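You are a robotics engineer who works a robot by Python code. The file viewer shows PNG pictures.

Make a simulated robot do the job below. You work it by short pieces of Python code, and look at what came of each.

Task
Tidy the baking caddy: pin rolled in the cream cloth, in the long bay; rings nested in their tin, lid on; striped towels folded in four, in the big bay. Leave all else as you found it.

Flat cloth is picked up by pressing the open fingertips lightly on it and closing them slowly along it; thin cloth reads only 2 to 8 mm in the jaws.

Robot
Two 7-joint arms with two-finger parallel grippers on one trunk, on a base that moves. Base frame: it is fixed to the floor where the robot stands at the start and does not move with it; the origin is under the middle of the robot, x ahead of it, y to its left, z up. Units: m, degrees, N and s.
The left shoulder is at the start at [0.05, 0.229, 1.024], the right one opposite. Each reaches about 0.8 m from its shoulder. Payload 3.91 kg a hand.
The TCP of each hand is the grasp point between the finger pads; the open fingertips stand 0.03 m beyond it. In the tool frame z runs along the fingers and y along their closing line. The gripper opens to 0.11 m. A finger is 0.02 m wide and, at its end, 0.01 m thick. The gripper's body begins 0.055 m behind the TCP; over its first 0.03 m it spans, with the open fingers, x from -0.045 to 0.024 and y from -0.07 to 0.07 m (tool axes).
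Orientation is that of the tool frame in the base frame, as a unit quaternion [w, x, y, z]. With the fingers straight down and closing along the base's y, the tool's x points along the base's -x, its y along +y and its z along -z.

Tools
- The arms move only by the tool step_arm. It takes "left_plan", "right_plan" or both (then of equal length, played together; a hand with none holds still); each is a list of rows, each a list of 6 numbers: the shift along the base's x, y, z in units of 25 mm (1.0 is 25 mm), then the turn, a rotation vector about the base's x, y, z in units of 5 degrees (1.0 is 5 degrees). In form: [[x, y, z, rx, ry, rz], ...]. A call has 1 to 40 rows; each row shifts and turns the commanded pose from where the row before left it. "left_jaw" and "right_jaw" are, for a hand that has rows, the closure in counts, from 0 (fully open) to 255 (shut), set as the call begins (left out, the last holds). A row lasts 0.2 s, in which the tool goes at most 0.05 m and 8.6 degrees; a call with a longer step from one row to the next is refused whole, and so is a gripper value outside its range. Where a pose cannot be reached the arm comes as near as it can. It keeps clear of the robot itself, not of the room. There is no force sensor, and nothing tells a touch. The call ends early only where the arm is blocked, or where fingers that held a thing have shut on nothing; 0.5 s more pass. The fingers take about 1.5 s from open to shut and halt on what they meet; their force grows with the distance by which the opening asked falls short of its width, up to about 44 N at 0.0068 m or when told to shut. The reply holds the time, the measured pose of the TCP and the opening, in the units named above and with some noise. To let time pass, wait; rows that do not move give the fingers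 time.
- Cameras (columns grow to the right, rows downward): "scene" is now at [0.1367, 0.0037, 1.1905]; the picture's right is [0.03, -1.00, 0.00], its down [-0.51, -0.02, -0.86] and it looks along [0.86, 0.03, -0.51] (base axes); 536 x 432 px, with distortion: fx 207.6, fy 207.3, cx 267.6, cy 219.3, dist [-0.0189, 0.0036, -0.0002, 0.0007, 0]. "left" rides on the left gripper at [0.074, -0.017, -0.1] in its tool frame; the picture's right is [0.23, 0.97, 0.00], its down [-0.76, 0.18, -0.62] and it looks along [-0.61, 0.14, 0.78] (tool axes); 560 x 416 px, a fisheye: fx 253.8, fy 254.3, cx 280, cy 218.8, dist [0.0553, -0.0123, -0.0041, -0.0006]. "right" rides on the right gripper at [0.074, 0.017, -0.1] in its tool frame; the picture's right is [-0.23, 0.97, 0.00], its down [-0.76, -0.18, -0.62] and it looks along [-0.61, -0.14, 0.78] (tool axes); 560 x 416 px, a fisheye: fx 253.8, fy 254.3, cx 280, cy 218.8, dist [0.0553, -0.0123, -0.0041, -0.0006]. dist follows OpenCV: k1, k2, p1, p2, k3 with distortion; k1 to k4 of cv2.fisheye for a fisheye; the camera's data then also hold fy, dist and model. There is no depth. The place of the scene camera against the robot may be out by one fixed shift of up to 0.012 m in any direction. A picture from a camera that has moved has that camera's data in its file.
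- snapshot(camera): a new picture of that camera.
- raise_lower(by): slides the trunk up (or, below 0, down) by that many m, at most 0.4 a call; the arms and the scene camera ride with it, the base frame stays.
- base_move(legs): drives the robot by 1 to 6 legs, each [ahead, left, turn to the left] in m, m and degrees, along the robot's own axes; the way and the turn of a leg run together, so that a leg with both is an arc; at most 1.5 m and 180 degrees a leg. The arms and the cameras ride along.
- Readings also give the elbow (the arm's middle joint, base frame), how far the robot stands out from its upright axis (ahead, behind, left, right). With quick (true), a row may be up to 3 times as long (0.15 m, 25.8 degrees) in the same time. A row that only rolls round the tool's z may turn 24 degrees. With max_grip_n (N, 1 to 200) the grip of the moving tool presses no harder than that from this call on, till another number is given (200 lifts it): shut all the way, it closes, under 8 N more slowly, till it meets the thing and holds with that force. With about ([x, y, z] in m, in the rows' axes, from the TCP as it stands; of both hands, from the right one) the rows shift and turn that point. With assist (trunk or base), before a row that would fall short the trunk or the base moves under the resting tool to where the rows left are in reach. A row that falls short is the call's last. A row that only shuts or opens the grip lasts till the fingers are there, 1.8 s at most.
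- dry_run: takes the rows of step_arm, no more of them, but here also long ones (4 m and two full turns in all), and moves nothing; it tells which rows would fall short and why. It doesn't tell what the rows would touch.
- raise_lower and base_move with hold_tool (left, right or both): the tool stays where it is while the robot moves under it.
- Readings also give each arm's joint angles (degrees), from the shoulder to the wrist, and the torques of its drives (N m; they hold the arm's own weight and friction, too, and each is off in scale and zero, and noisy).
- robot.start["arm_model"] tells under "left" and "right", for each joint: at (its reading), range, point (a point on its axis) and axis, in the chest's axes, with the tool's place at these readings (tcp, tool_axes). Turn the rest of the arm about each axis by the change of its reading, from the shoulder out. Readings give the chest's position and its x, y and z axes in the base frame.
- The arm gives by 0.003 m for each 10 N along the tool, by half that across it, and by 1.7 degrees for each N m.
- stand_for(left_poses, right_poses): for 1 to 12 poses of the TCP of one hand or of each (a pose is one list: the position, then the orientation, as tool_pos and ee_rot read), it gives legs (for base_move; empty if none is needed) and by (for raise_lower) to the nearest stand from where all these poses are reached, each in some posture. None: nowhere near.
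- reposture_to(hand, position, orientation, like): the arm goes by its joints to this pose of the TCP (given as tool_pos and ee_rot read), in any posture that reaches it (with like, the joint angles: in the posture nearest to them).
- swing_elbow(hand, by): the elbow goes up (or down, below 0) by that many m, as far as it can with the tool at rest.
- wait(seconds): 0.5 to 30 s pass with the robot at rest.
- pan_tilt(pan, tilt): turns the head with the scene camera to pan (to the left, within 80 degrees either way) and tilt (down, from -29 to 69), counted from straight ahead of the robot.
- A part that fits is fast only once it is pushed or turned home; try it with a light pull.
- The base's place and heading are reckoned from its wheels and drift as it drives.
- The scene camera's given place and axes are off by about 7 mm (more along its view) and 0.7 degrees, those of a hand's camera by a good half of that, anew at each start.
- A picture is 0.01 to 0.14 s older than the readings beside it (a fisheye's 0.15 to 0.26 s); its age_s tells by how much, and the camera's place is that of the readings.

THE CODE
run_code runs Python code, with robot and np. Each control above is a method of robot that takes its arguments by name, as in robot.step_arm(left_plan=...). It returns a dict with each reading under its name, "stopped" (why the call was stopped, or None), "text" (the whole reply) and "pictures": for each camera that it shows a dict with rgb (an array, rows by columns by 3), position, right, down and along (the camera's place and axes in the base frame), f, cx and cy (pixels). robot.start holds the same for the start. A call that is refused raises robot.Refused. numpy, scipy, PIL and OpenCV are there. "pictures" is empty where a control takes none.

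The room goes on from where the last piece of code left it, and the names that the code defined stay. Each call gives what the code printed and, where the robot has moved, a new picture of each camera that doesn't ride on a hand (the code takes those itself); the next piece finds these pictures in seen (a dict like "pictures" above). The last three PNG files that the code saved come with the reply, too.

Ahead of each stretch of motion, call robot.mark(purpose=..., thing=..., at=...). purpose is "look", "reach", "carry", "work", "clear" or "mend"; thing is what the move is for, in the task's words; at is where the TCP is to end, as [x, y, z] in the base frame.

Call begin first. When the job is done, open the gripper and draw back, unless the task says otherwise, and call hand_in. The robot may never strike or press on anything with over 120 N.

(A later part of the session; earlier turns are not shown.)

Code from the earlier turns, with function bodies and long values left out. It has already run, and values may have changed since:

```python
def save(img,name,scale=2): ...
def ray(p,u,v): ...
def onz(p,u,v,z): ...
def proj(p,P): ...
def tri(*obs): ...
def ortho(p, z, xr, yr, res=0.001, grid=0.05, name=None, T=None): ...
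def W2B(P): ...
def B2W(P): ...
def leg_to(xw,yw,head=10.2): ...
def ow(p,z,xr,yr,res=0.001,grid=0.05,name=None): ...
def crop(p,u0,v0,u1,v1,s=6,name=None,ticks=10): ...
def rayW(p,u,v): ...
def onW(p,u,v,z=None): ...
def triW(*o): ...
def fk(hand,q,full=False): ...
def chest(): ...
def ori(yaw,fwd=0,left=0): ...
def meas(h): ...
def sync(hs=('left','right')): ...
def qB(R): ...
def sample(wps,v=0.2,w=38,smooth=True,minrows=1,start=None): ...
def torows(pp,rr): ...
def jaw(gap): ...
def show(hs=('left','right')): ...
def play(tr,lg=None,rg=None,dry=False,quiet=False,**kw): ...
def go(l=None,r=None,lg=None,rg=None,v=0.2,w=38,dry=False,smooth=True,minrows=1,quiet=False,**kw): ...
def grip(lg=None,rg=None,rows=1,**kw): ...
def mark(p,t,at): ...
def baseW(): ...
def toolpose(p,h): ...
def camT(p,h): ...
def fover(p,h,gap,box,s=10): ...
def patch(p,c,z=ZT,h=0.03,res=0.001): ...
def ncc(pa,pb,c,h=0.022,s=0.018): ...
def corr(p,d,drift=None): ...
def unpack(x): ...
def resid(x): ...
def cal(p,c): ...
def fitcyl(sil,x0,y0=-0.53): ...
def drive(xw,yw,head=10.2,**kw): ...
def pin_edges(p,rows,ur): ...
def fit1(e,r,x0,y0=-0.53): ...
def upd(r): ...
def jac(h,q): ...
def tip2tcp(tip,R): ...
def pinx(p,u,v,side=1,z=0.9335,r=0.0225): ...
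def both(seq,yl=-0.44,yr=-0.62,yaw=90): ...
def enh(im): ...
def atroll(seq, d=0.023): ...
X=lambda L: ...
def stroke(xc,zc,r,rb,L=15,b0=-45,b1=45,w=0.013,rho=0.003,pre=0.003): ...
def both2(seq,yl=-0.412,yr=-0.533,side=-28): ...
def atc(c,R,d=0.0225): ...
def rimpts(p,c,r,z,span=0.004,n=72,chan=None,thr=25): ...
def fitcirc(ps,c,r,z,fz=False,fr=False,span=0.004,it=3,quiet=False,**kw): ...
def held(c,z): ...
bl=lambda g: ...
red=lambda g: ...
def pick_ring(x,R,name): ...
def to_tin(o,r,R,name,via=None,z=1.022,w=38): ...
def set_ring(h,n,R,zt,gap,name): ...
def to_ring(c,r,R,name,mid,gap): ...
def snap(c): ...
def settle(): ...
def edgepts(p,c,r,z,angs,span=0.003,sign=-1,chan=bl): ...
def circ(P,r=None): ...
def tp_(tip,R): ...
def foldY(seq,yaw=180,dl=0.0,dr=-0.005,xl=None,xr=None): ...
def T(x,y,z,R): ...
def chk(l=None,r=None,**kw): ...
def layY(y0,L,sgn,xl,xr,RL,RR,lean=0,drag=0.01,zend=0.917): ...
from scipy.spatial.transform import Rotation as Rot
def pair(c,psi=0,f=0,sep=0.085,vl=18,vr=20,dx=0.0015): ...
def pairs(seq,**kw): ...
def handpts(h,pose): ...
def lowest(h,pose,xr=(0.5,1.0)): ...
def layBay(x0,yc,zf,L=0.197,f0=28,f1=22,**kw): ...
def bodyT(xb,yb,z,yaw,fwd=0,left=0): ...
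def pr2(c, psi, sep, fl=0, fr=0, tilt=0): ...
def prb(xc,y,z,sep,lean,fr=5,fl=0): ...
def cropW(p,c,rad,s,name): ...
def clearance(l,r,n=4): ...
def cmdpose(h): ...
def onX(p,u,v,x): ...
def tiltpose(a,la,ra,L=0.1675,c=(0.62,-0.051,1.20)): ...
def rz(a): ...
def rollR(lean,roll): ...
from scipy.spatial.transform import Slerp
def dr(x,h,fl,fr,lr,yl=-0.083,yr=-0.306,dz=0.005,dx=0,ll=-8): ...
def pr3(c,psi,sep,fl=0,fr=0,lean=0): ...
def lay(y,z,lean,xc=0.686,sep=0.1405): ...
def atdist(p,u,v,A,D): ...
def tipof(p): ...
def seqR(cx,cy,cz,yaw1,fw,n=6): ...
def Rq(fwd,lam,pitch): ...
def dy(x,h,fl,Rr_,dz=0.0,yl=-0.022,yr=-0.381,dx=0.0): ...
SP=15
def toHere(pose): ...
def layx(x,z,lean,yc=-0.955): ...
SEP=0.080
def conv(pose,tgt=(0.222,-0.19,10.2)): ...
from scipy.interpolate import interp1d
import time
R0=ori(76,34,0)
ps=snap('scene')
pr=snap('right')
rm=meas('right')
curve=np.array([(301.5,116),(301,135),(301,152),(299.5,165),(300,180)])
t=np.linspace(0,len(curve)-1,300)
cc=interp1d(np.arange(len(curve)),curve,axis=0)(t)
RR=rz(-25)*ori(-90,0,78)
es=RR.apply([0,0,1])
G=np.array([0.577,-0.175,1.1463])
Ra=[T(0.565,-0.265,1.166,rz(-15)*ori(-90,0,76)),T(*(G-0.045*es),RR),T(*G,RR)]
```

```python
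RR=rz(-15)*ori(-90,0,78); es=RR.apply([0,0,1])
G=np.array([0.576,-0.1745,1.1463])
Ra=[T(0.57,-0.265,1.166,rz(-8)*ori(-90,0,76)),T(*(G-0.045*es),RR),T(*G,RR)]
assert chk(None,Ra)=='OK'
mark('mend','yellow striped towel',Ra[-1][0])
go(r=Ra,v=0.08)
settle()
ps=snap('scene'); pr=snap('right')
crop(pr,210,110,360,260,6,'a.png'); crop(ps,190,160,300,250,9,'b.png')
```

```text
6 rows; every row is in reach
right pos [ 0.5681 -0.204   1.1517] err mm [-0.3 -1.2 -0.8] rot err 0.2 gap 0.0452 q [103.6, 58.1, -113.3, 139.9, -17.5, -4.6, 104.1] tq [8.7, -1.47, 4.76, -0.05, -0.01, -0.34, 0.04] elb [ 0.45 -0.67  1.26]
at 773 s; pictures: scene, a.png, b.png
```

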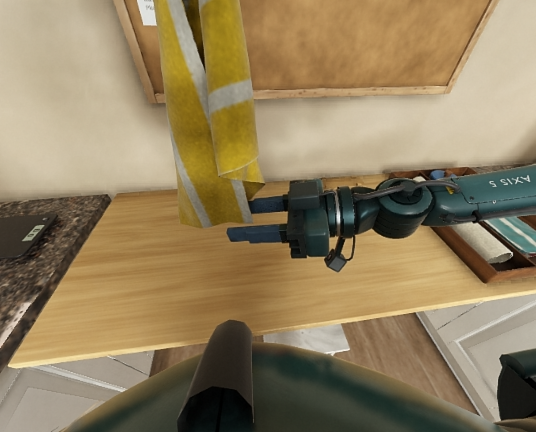

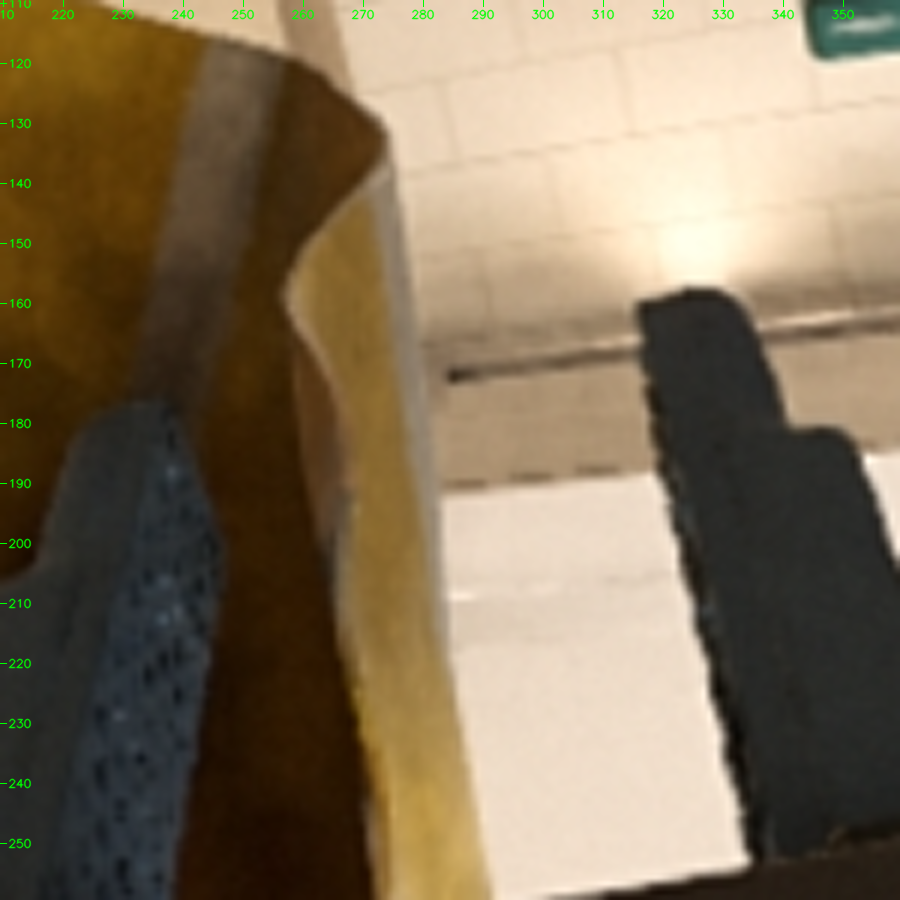

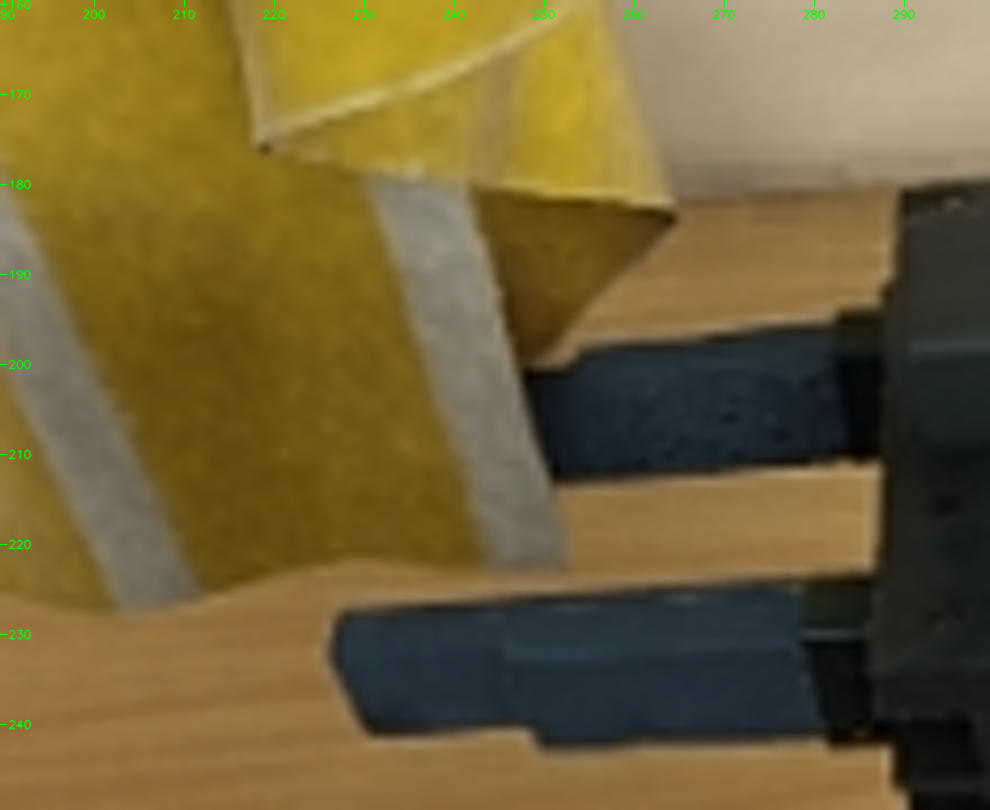

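```python
rm=meas('right')
for uv in ((264.5,202),(263,195),(265,210)):
    P,e=triW((ps,252.5-2,223-1),(pr,*uv)); print(P,e, rm[1].inv().apply(P-tipof(rm)))
for s in (1,-1,0):
    for a in (0.01,-0.01):
        tp=tipof(rm)+rm[1].apply([a,s*0.0226,0]); print(tp.round(4),proj(ps,W2B(tp)).round(1),proj(pr,W2B(tp)).round(1))
```

```text
[ 0.5727 -0.2054  1.1438] [0.0014, 0.0014] [ 0.00778169 -0.00475275 -0.02859626]
[ 0.5738 -0.2048  1.1413] [0.0002, 0.0002] [ 0.01004928 -0.0056575  -0.02723265]
[ 0.5719 -0.2062  1.1464] [0.0029, 0.0029] [ 0.00544039 -0.00418969 -0.03009336]
[ 0.5534 -0.1717  1.1357] [229.1 237.2] [313.9 159.1]
[ 0.5545 -0.1677  1.1553] [224.2 227.6] [319.1 188.3]
[ 0.5971 -0.1835  1.1357] [235.8 215.5] [238.  175.3]
[ 0.5981 -0.1795  1.1553] [231.8 206. ] [248.  202.4]
[ 0.5753 -0.1776  1.1357] [232.6 225.8] [275.2 167. ]
[ 0.5763 -0.1736  1.1553] [228.2 216.2] [282.9 195.3]
at 773 s; pictures: none, as the robot has not moved
```

```python
grip(rg=0,max_grip_n=30)
ps=snap('scene'); pr=snap('right')
crop(pr,210,110,360,260,6,'a.png'); crop(ps,190,160,300,250,9,'b.png')
```

```text
right pos [ 0.5681 -0.2039  1.1517] err mm [-0.3 -1.1 -0.8] rot err 0.1 gap 0.0018 q [103.5, 58.0, -113.3, 139.9, -17.5, -4.7, 104.1] tq [8.88, -1.54, 4.47, 0.05, -0.03, -0.33, 0.04] elb [ 0.45 -0.67  1.26]
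at 775 s; pictures: scene, a.png, b.png
```

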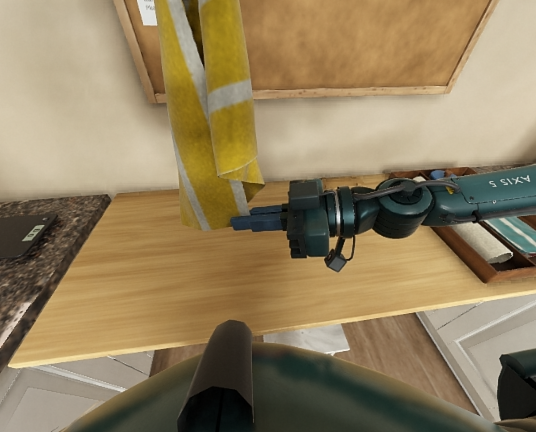

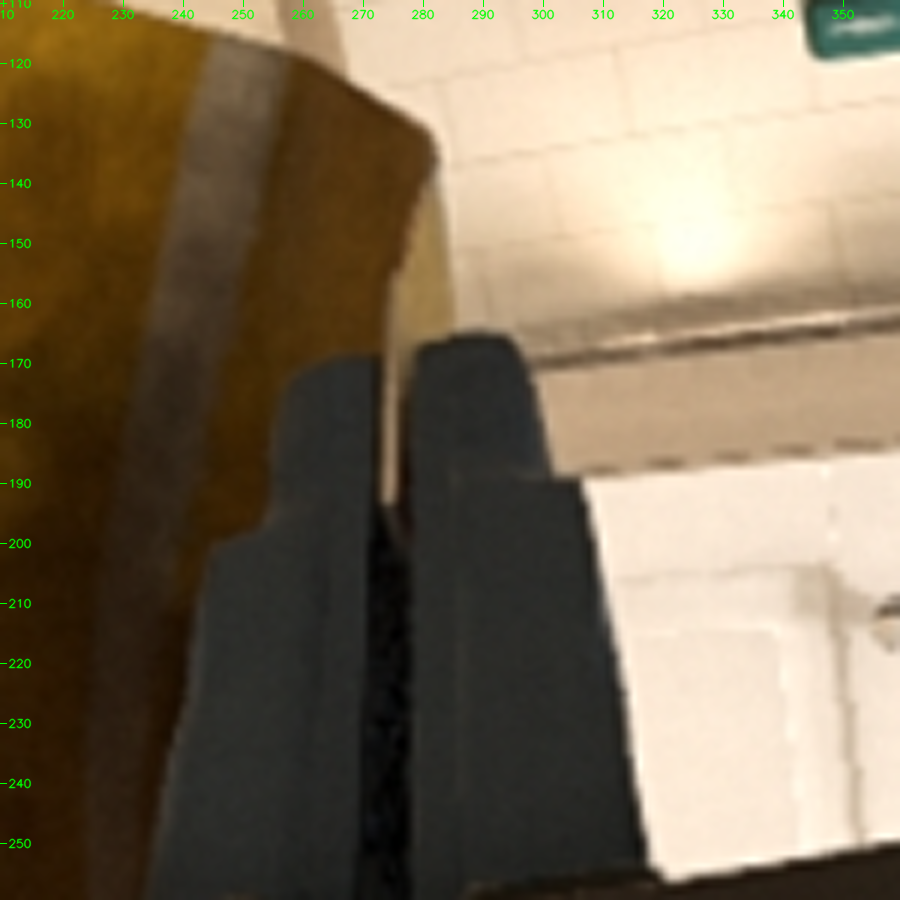

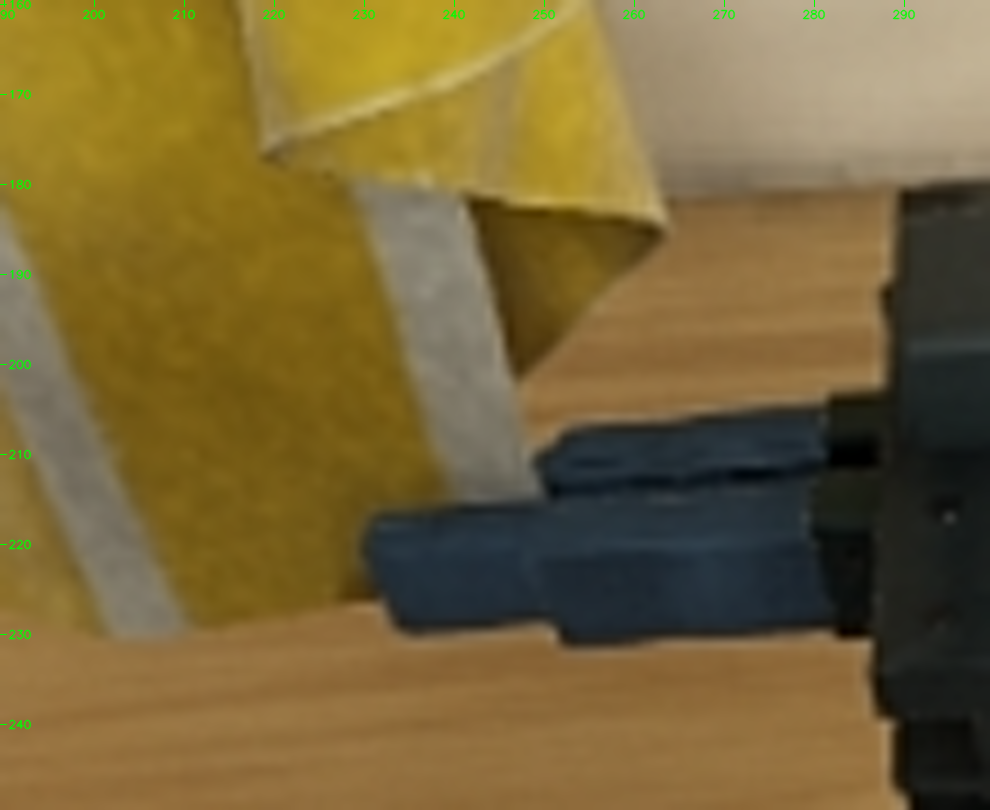

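```python
lm=meas('left'); rm=meas('right')
sl=Slerp([0,1],Rot.concatenate([rz(-85)*R0,ori(90,0,-2)]))
LP=[(0.62,-0.10,1.495),(0.60,-0.045,1.44),(0.583,-0.015,1.33),(0.565,-0.009,1.20)]
RP=[(0.58,-0.235,1.165),(0.58,-0.30,1.19),(0.572,-0.355,1.195),(0.565,-0.387,1.188)]
La=[T(*p,sl([s])[0]) for p,s in zip(LP,(0.3,0.58,0.82,1.0))]
Ra=[T(*p,rz(a)*ori(-90,0,l)) for p,a,l in zip(RP,(-9,-4,0,0),(60,41,21,2))]
print([round(float(np.linalg.norm(np.array(a)-np.array(b))),3) for a,b in zip(LP,RP)])
print(chk(La,Ra))
```

```text
[0.359, 0.358, 0.366, 0.378]
17 rows; every row is in reach
OK
at 775 s; pictures: scene
```

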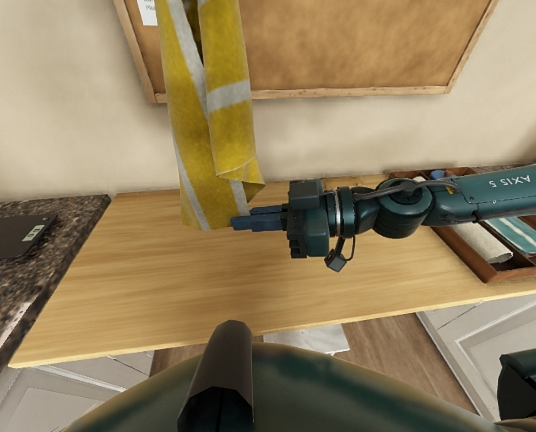

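```python
mark('mend','yellow striped towel',La[-1][0])
go(l=La,r=Ra,v=0.16,w=32)
settle()
ps=snap('scene'); pl=snap('left'); pr=snap('right')
save(pl['rgb'],'l.png'); save(pr['rgb'],'r.png'); save(ps['rgb'],'s.png')
```

```text
left pos [ 0.5651 -0.0091  1.2298] err mm [ 0.1 -1.2 -0.2] rot err 0.1 gap 0.0018 q [138.0, 49.5, -105.4, 119.1, 127.9, -93.1, -21.6] tq [9.45, -3.4, 3.97, -3.2, 0.06, -0.11, 0.06] elb [0.44 0.27 1.38]
right pos [ 0.565  -0.3893  1.2173] err mm [-0.  -1.3 -0.7] rot err 0.4 gap 0.0018 q [147.8, 51.0, -120.3, 119.7, -51.1, 87.8, 147.9] tq [8.65, -5.11, 4.14, -3.32, 0.07, -0.15, -0.01] elb [ 0.39 -0.64  1.4 ]
at 780 s; pictures: scene, l.png, r.png, s.png
```

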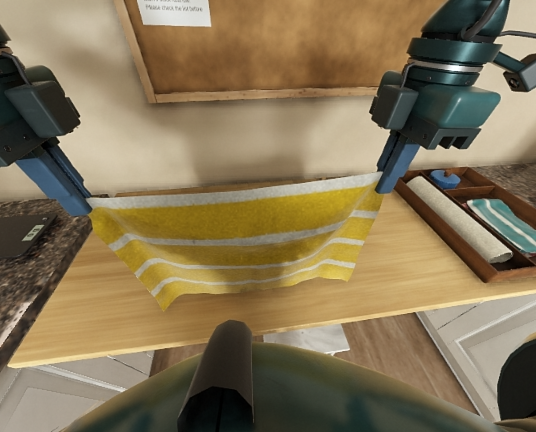

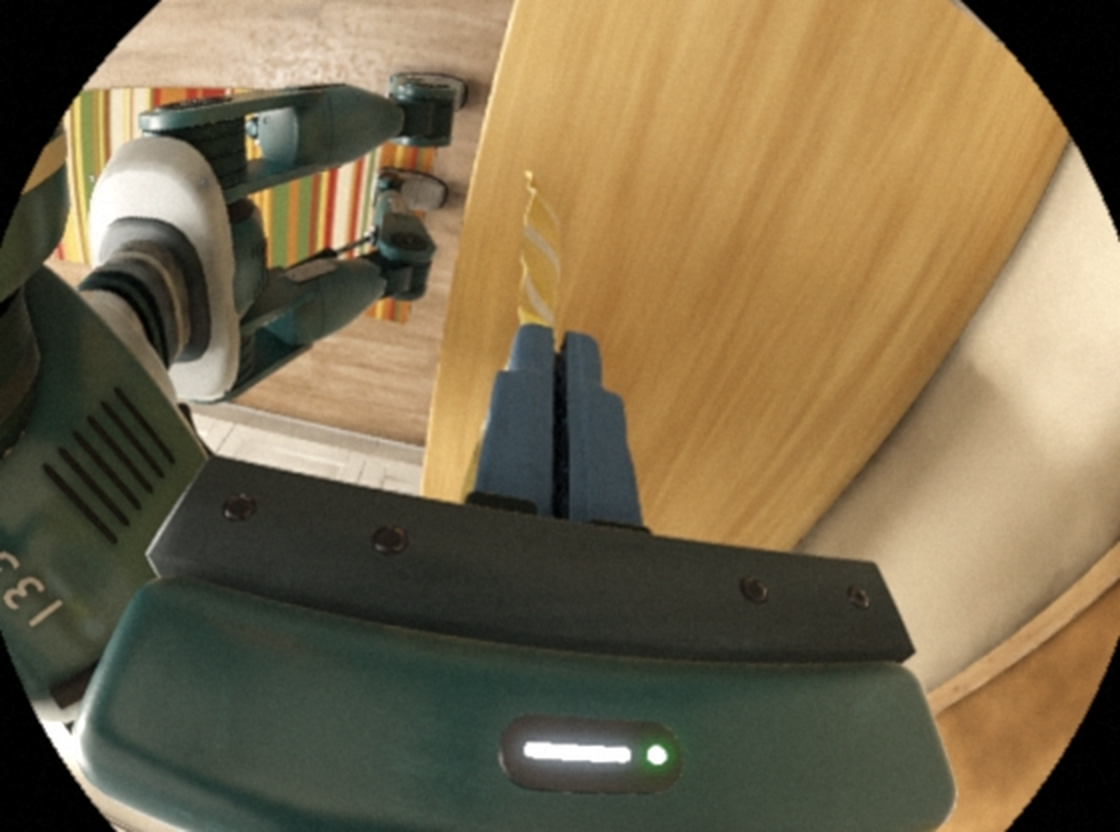

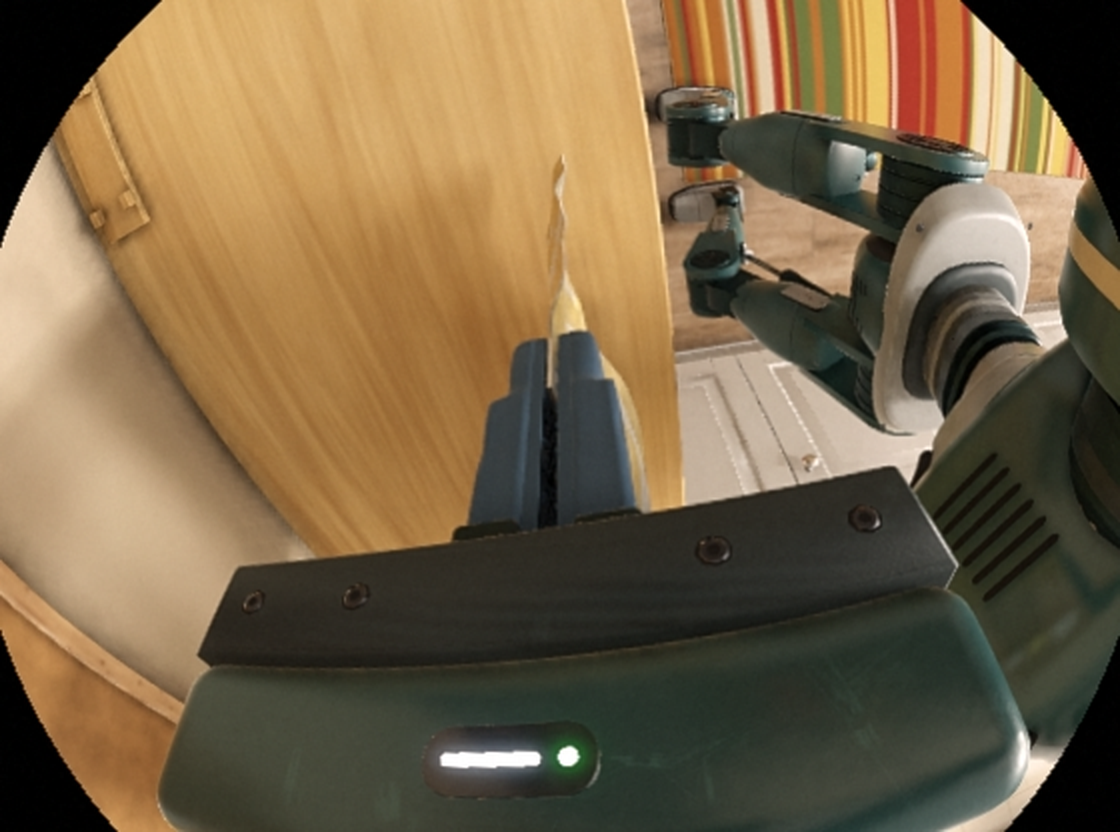

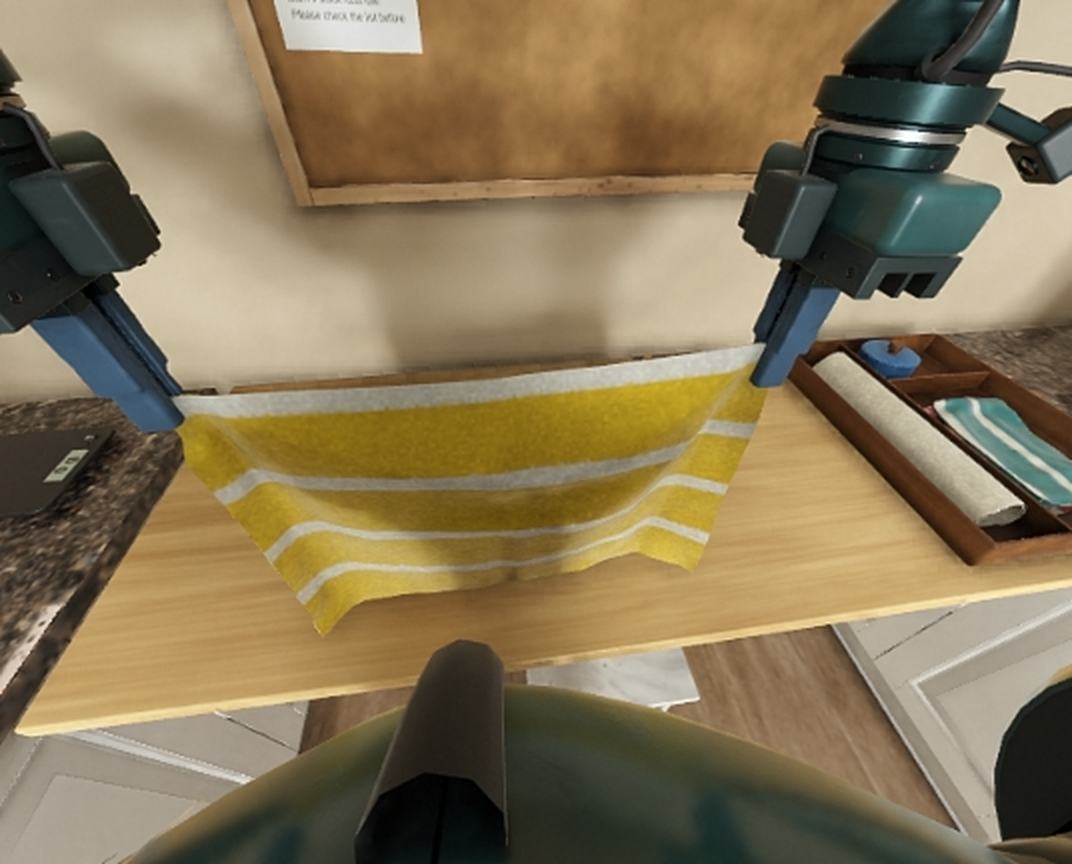

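```python
print('BL',triW((ps,162,317.5),(pl,264.5,86)))
print('BR',triW((ps,347.5,285.5),(pr,281.5,78)))
for u,v in ((88,198),(130,198),(180,195),(240,190),(300,183),(350,176),(382,171)):
    print(onX(ps,u,v,0.565).round(4))
crop(ps,70,160,400,330,3.4,'a.png')
```

```text
BL (array([ 0.5417, -0.0138,  0.934 ]), [0.0018, 0.0018])
BR (array([ 0.5523, -0.4059,  0.9307]), [0.0034, 0.0034])
[ 0.565  -0.0243  1.2154]
[ 0.565  -0.0671  1.21  ]
[ 0.565  -0.123   1.2075]
[ 0.565  -0.1945  1.2065]
[ 0.565  -0.2705  1.2087]
[ 0.565  -0.3368  1.2126]
[ 0.565  -0.3805  1.216 ]
at 780 s; pictures: a.png
```

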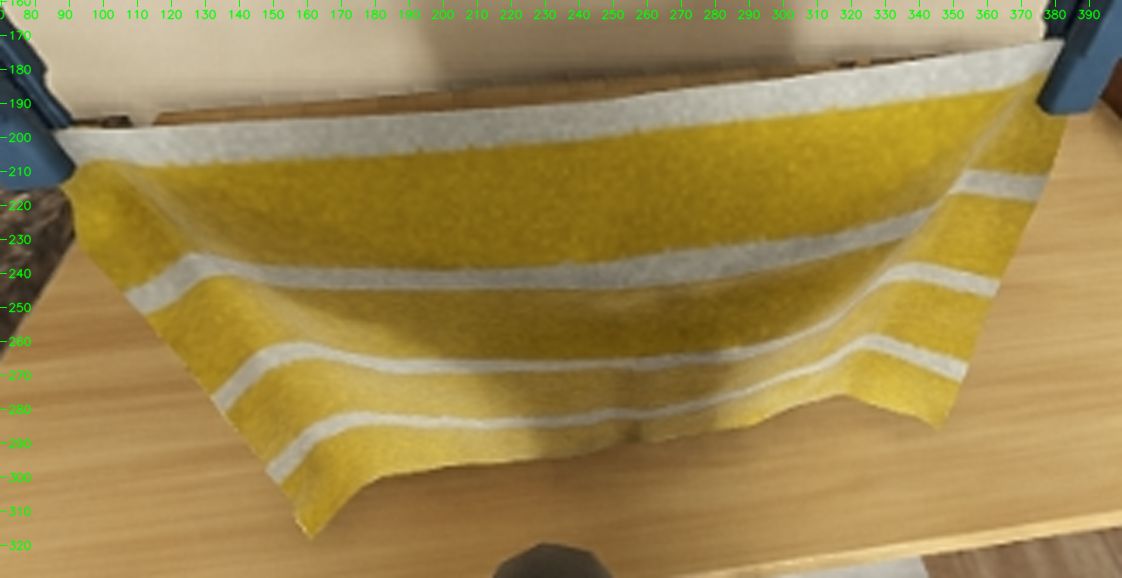

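```python
ZT=0.909
def d2(x,h,fl,yl=-0.006,yr=-0.390,dxl=0,dxr=0,dl=0.012,lat=2):
    d=np.array([np.sin(np.radians(fl)),0,-np.cos(np.radians(fl))])
    pl_=np.array([x+dxl,yl,ZT+h])-dl*d; pr_=np.array([x+dxr,yr,ZT+h])
    return T(*pl_,ori(90,fl,-lat)),T(*pr_,ori(-90,fl,lat))
path=[d2(0.572,0.258,0),d2(0.625,0.240,-3),d2(0.69,0.184,-5),d2(0.755,0.124,0)]
La=[p[0] for p in path]; Ra=[p[1] for p in path]
back=[d2(0.728,0.112,12),d2(0.68,0.078,22),d2(0.638,0.038,28),d2(0.622,0.018,30)]
assert chk(La+[p[0] for p in back],Ra+[p[1] for p in back])=='OK'
mark('work','yellow striped towel',La[-1][0])
go(l=La,r=Ra,v=0.12)
settle()
ps=snap('scene'); pl=snap('left'); pr=snap('right')
ow(ps,0.911,(0.48,0.85),(-0.48,0.08),res=0.0007,name='a.png'); save(pl['rgb'],'l.png'); save(pr['rgb'],'r.png')
```

```text
14 rows; every row is in reach
left pos [ 0.7553 -0.0066  1.074 ] err mm [ 0.3 -1.6 -1. ] rot err 0.3 gap 0.0018 q [110.7, 34.8, -114.1, 85.9, 109.5, -78.5, -43.1] tq [15.42, -0.72, 5.81, -1.2, -0.02, -0.13, 0.06] elb [0.54 0.2  1.31]
right pos [ 0.7543 -0.3921  1.0627] err mm [-0.7 -1.  -0.3] rot err 0.2 gap 0.0018 q [115.7, 33.2, -125.2, 84.7, -64.3, 71.6, 129.4] tq [14.59, -1.7, 5.05, -1.75, 0.01, -0.1, 0.11] elb [ 0.52 -0.57  1.33]
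at 786 s; pictures: scene, a.png, l.png, r.png
```

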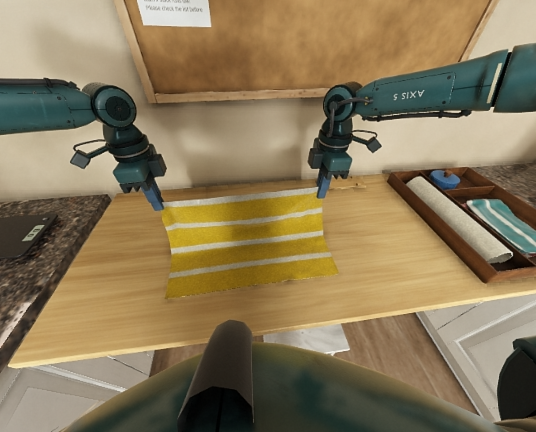

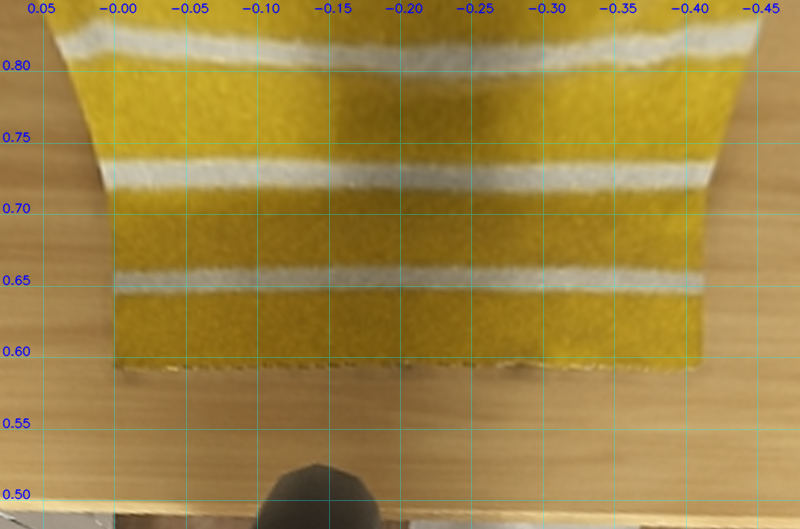

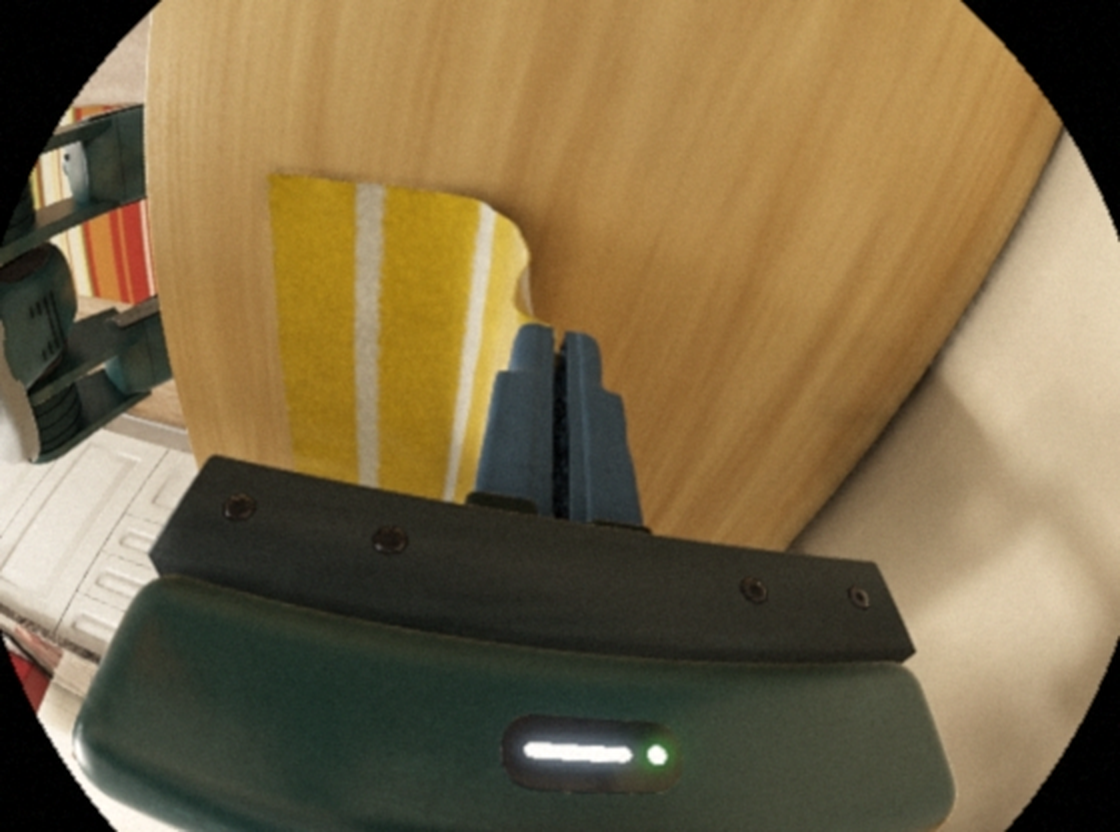

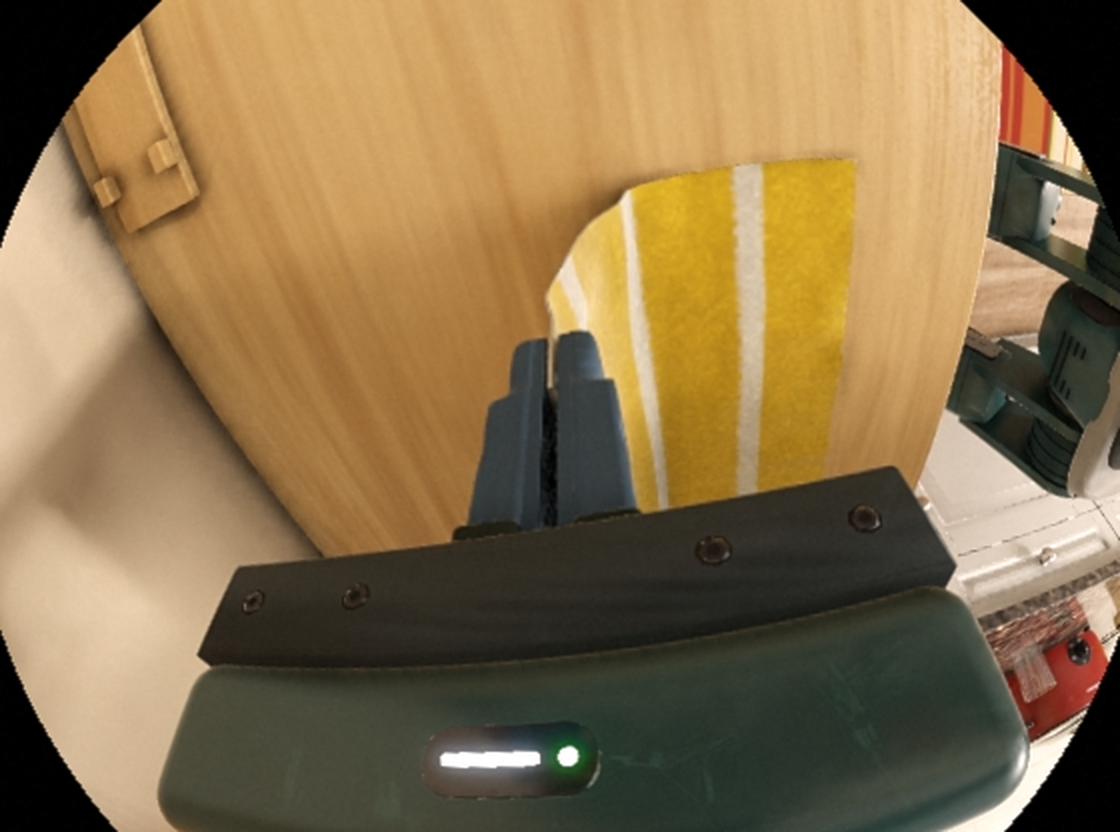

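```python
print('L corner',onW(pl,134.3,87,0.911), 'edge',onW(pl,146,230,0.911))
print('R corner',onW(pr,427.5,79,0.911), 'edge',onW(pr,413,236,0.911))
print('L stripe',onW(pl,185,91.5,0.911),'R stripe',onW(pr,373,82,0.911))
print(tipof(meas('left')),tipof(meas('right')))
```

```text
L corner [ 0.59402173 -0.00605233  0.911     ] edge [ 0.59422522 -0.22326106  0.911     ]
R corner [ 0.59463361 -0.40871533  0.911     ] edge [ 0.59451814 -0.18152447  0.911     ]
L stripe [ 0.6540519  -0.00455322  0.911     ] R stripe [ 0.65531415 -0.41088273  0.911     ]
[ 0.75482415 -0.00740677  1.04441741] [ 0.75432178 -0.39086602  1.03272038]
at 786 s; pictures: none, as the robot has not moved
```

```python
kw=dict(yl=-0.0135,yr=-0.398)
back=[d2(0.738,0.113,12,yl=-0.010,yr=-0.394),d2(0.696,0.078,22,dl=0.008,dxl=-0.004,**kw),d2(0.659,0.038,28,dl=0.004,dxl=-0.009,**kw),d2(0.641,0.016,30,dl=0,dxl=-0.012,**kw)]
La=[p[0] for p in back]; Ra=[p[1] for p in back]
assert chk(La,Ra)=='OK'
mark('work','yellow striped towel',La[-1][0])
go(l=La,r=Ra,v=0.09)
settle()
ps=snap('scene'); pl=snap('left'); pr=snap('right')
ow(ps,0.913,(0.53,0.80),(-0.48,0.08),res=0.0005,name='a.png'); save(pl['rgb'],'l.png'); save(pr['rgb'],'r.png')
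```

```text
8 rows; every row is in reach
left pos [ 0.6141 -0.0139  0.9509] err mm [ 0.  -1.4 -0.1] rot err 0.5 gap 0.0018 q [96.8, 49.0, -124.6, 136.4, 38.7, -68.6, 13.5] tq [9.92, -1.21, 4.13, 1.28, -0.5, -0.08, 0.0] elb [0.51 0.27 1.24]
right pos [ 0.6253 -0.3998  0.95  ] err mm [-0.7 -0.8 -1. ] rot err 0.1 gap 0.0018 q [80.3, 62.3, -105.5, 133.7, -140.8, 67.7, 172.5] tq [9.53, 0.62, 4.09, 1.59, -0.31, -0.23, -0.03] elb [ 0.43 -0.68  1.19]
at 789 s; pictures: scene, a.png, l.png, r.png
```

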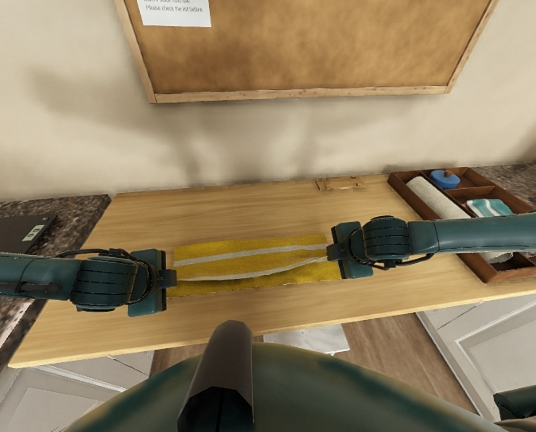

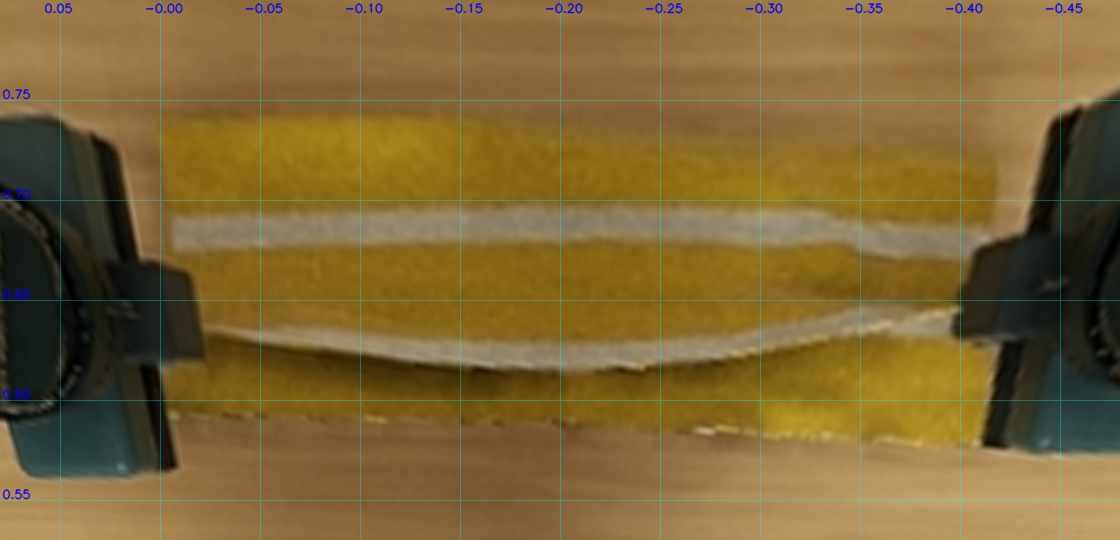

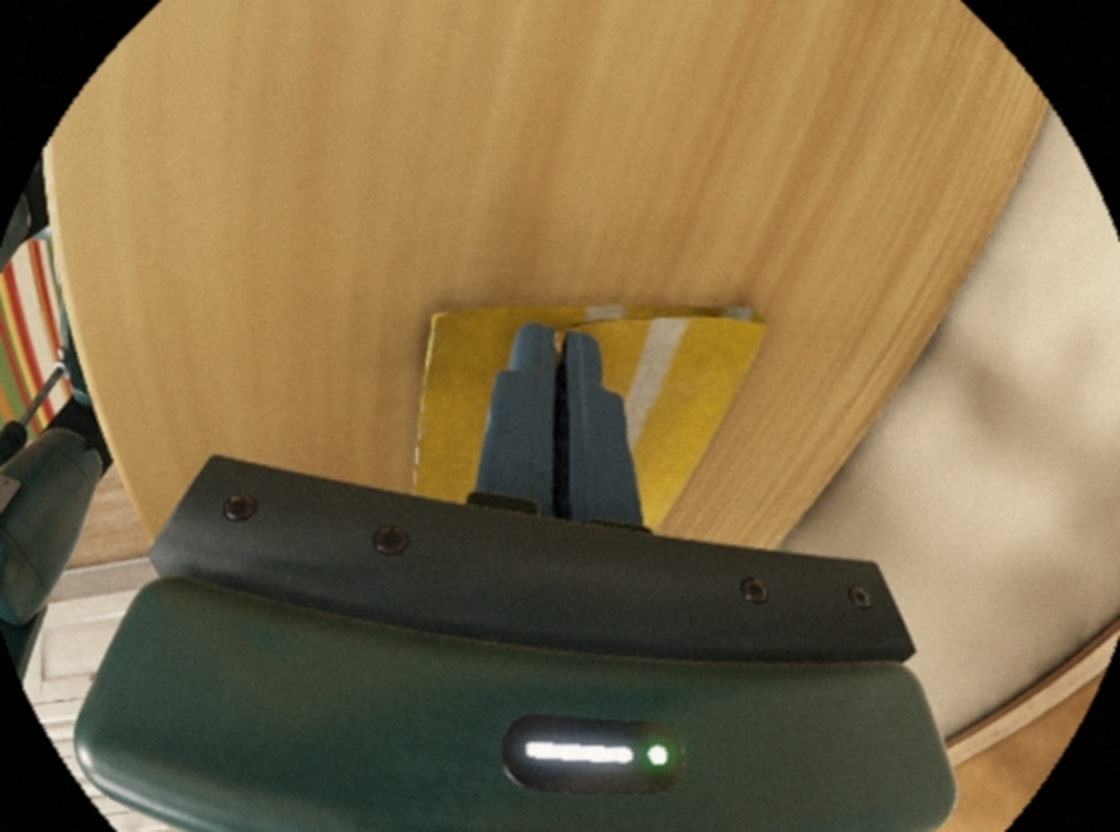

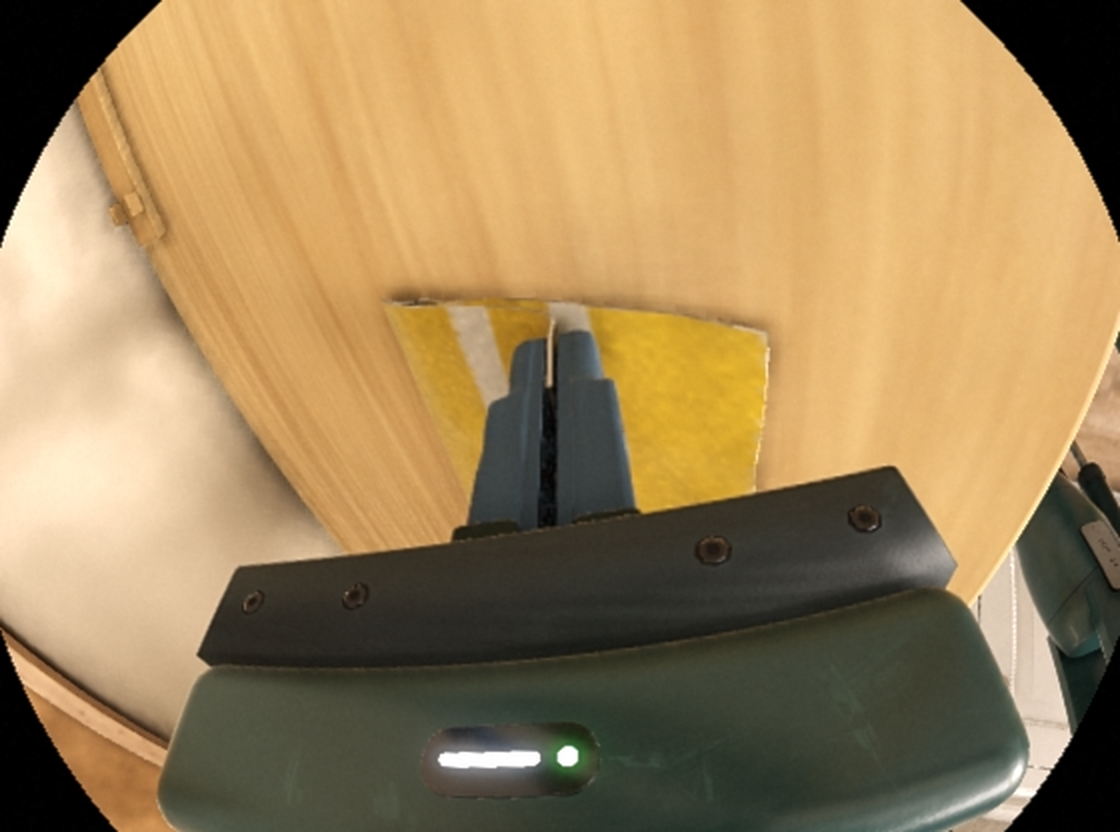

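```python
ow(pl,0.912,(0.56,0.77),(-0.10,0.03),res=0.0003,grid=0.01,name='a.png'); ow(pr,0.912,(0.56,0.77),(-0.45,-0.32),res=0.0003,grid=0.01,name='b.png')
print('L free',onW(pl,216,157.5,0.912),'bulb',onW(pl,383,161,0.918),'stripe top',onW(pl,335,159.5,0.919),'stripe bottom',onW(pl,303,153.5,0.912))
print('R free',onW(pr,384,166,0.912),'bulb',onW(pr,193,151,0.917),'stripe top',onW(pr,233,153,0.917),'stripe bottom',onW(pr,284,151.5,0.912))
print(tipof(meas('left')),tipof(meas('right')))
```

```text
L free [ 0.59555478 -0.0062283   0.912     ] bulb [ 0.74119428 -0.01011211  0.918     ] stripe top [ 0.67934363 -0.00726248  0.919     ] stripe bottom [ 0.65514422 -0.00619528  0.912     ]
R free [ 0.5814639  -0.40935603  0.912     ] bulb [ 0.71705419 -0.4161096   0.917     ] stripe top [ 0.67628905 -0.4145824   0.917     ] stripe bottom [ 0.6399289  -0.41383301  0.912     ]
[ 0.62897703 -0.01502792  0.92485205] [ 0.64035052 -0.39898435  0.92404851]
at 789 s; pictures: a.png, b.png
```

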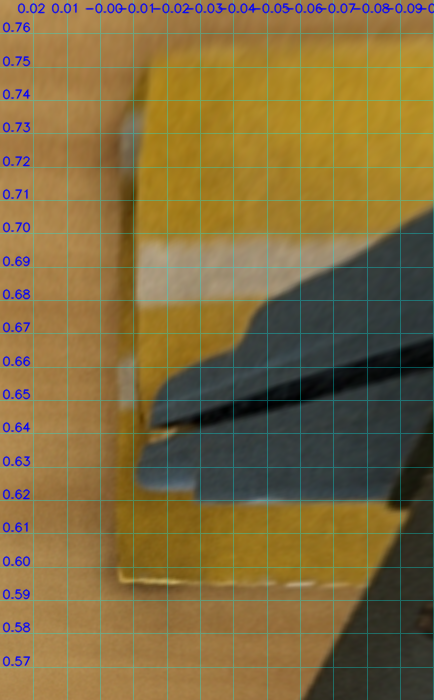

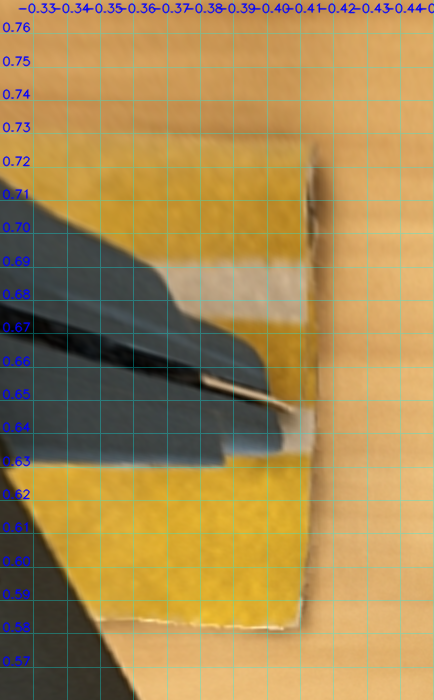

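```python
for psi in (0,-90):
    a,b=pr3(np.array([0.66,-0.207,0.95]),psi,0.1,lean=15)
    print(psi,tipof(a),tipof(b)); print(a[1].as_matrix().round(2)); print(b[1].as_matrix().round(2))
a,b=layx(0.7,1.0,10,yc=-0.967); print(tipof(a),tipof(b)); print(a[1].as_matrix().round(2)); print(b[1].as_matrix().round(2)); print(SEP,SP)
print(ori(180,15,0).as_matrix().round(2), ori(0,-15,0).as_matrix().round(2))
```

```text
0 [ 0.61  -0.207  0.95 ] [ 0.71  -0.207  0.95 ]
[[-1.    0.    0.  ]
 [ 0.    0.97 -0.26]
 [-0.   -0.26 -0.97]]
[[ 1.    0.    0.  ]
 [ 0.   -0.97 -0.26]
 [ 0.    0.26 -0.97]]
-90 [ 0.66  -0.157  0.95 ] [ 0.66  -0.257  0.95 ]
[[-0.    0.97 -0.26]
 [ 1.    0.   -0.  ]
 [ 0.   -0.26 -0.97]]
[[ 0.   -0.97 -0.26]
 [-1.   -0.   -0.  ]
 [ 0.    0.26 -0.97]]
[ 0.7   -0.927  1.   ] [ 0.7   -1.007  1.   ]
[[ 0.    0.98 -0.17]
 [ 0.97 -0.04 -0.25]
 [-0.26 -0.17 -0.95]]
[[ 0.   -0.98 -0.17]
 [-0.97 -0.04  0.25]
 [-0.26  0.17 -0.95]]
0.08 15
[[-0.97  0.    0.26]
 [ 0.    1.    0.  ]
 [-0.26  0.   -0.97]] [[ 0.97  0.   -0.26]
 [ 0.   -1.   -0.  ]
 [-0.26  0.   -0.97]]
at 789 s; pictures: none, as the robot has not moved
```

```python
L0=back[-1][0]; R0_=back[-1][1]
tl=tipof(L0); tr=tipof(R0_)
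La=[T(tl[0]-0.002,tl[1]+0.032,tl[2]+0.003,L0[1]),T(0.615,0.025,0.965,ori(100,26,0)),T(0.605,-0.08,0.99,ori(140,17,0)),T(0.603,-0.207,0.965,ori(180,10,0))]
Ra=[T(tr[0]-0.002,tr[1]-0.032,tr[2]+0.003,R0_[1]),T(0.645,-0.44,0.965,ori(-80,24,0)),T(0.70,-0.34,0.99,ori(-40,5,0)),T(0.708,-0.207,0.965,ori(0,-12,0))]
print(chk(La,Ra)); print(clearance([L0]+La,[R0_]+Ra))
```

```text
16 rows; every row is in reach
OK
0.049
at 789 s; pictures: scene
```

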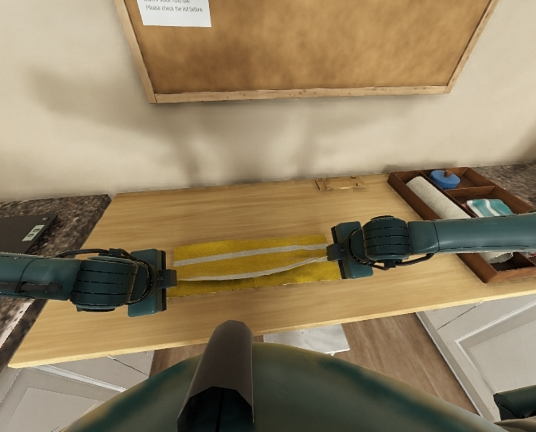

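```python
mark('clear','yellow striped towel',La[1][0])
grip(lg=0.016,rg=0.016)
go(l=La[:2],r=Ra[:2],v=0.07,quiet=True)
ps=snap('scene'); pl=snap('left'); pr=snap('right')
ow(ps,0.914,(0.53,0.80),(-0.48,0.08),res=0.0005,name='a.png'); save(pl['rgb'],'l.png'); save(pr['rgb'],'r.png')
```

```text
left pos [ 0.6142 -0.0142  0.951 ] err mm [ 0.2 -1.7  0. ] rot err 0.4 gap 0.016 q [96.9, 48.6, -124.5, 136.4, 38.8, -69.1, 13.6] tq [9.48, -0.87, 4.35, 1.88, -0.4, -0.26, 0.04] elb [0.51 0.27 1.24]
right pos [ 0.6254 -0.4001  0.9501] err mm [-0.6 -1.  -0.9] rot err 0.1 gap 0.016 q [80.4, 62.3, -105.6, 133.6, -140.7, 67.6, 172.4] tq [8.8, 0.63, 4.5, 1.48, -0.41, -0.13, 0.05] elb [ 0.43 -0.68  1.19]
at 792 s; pictures: scene, a.png, l.png, r.png
```

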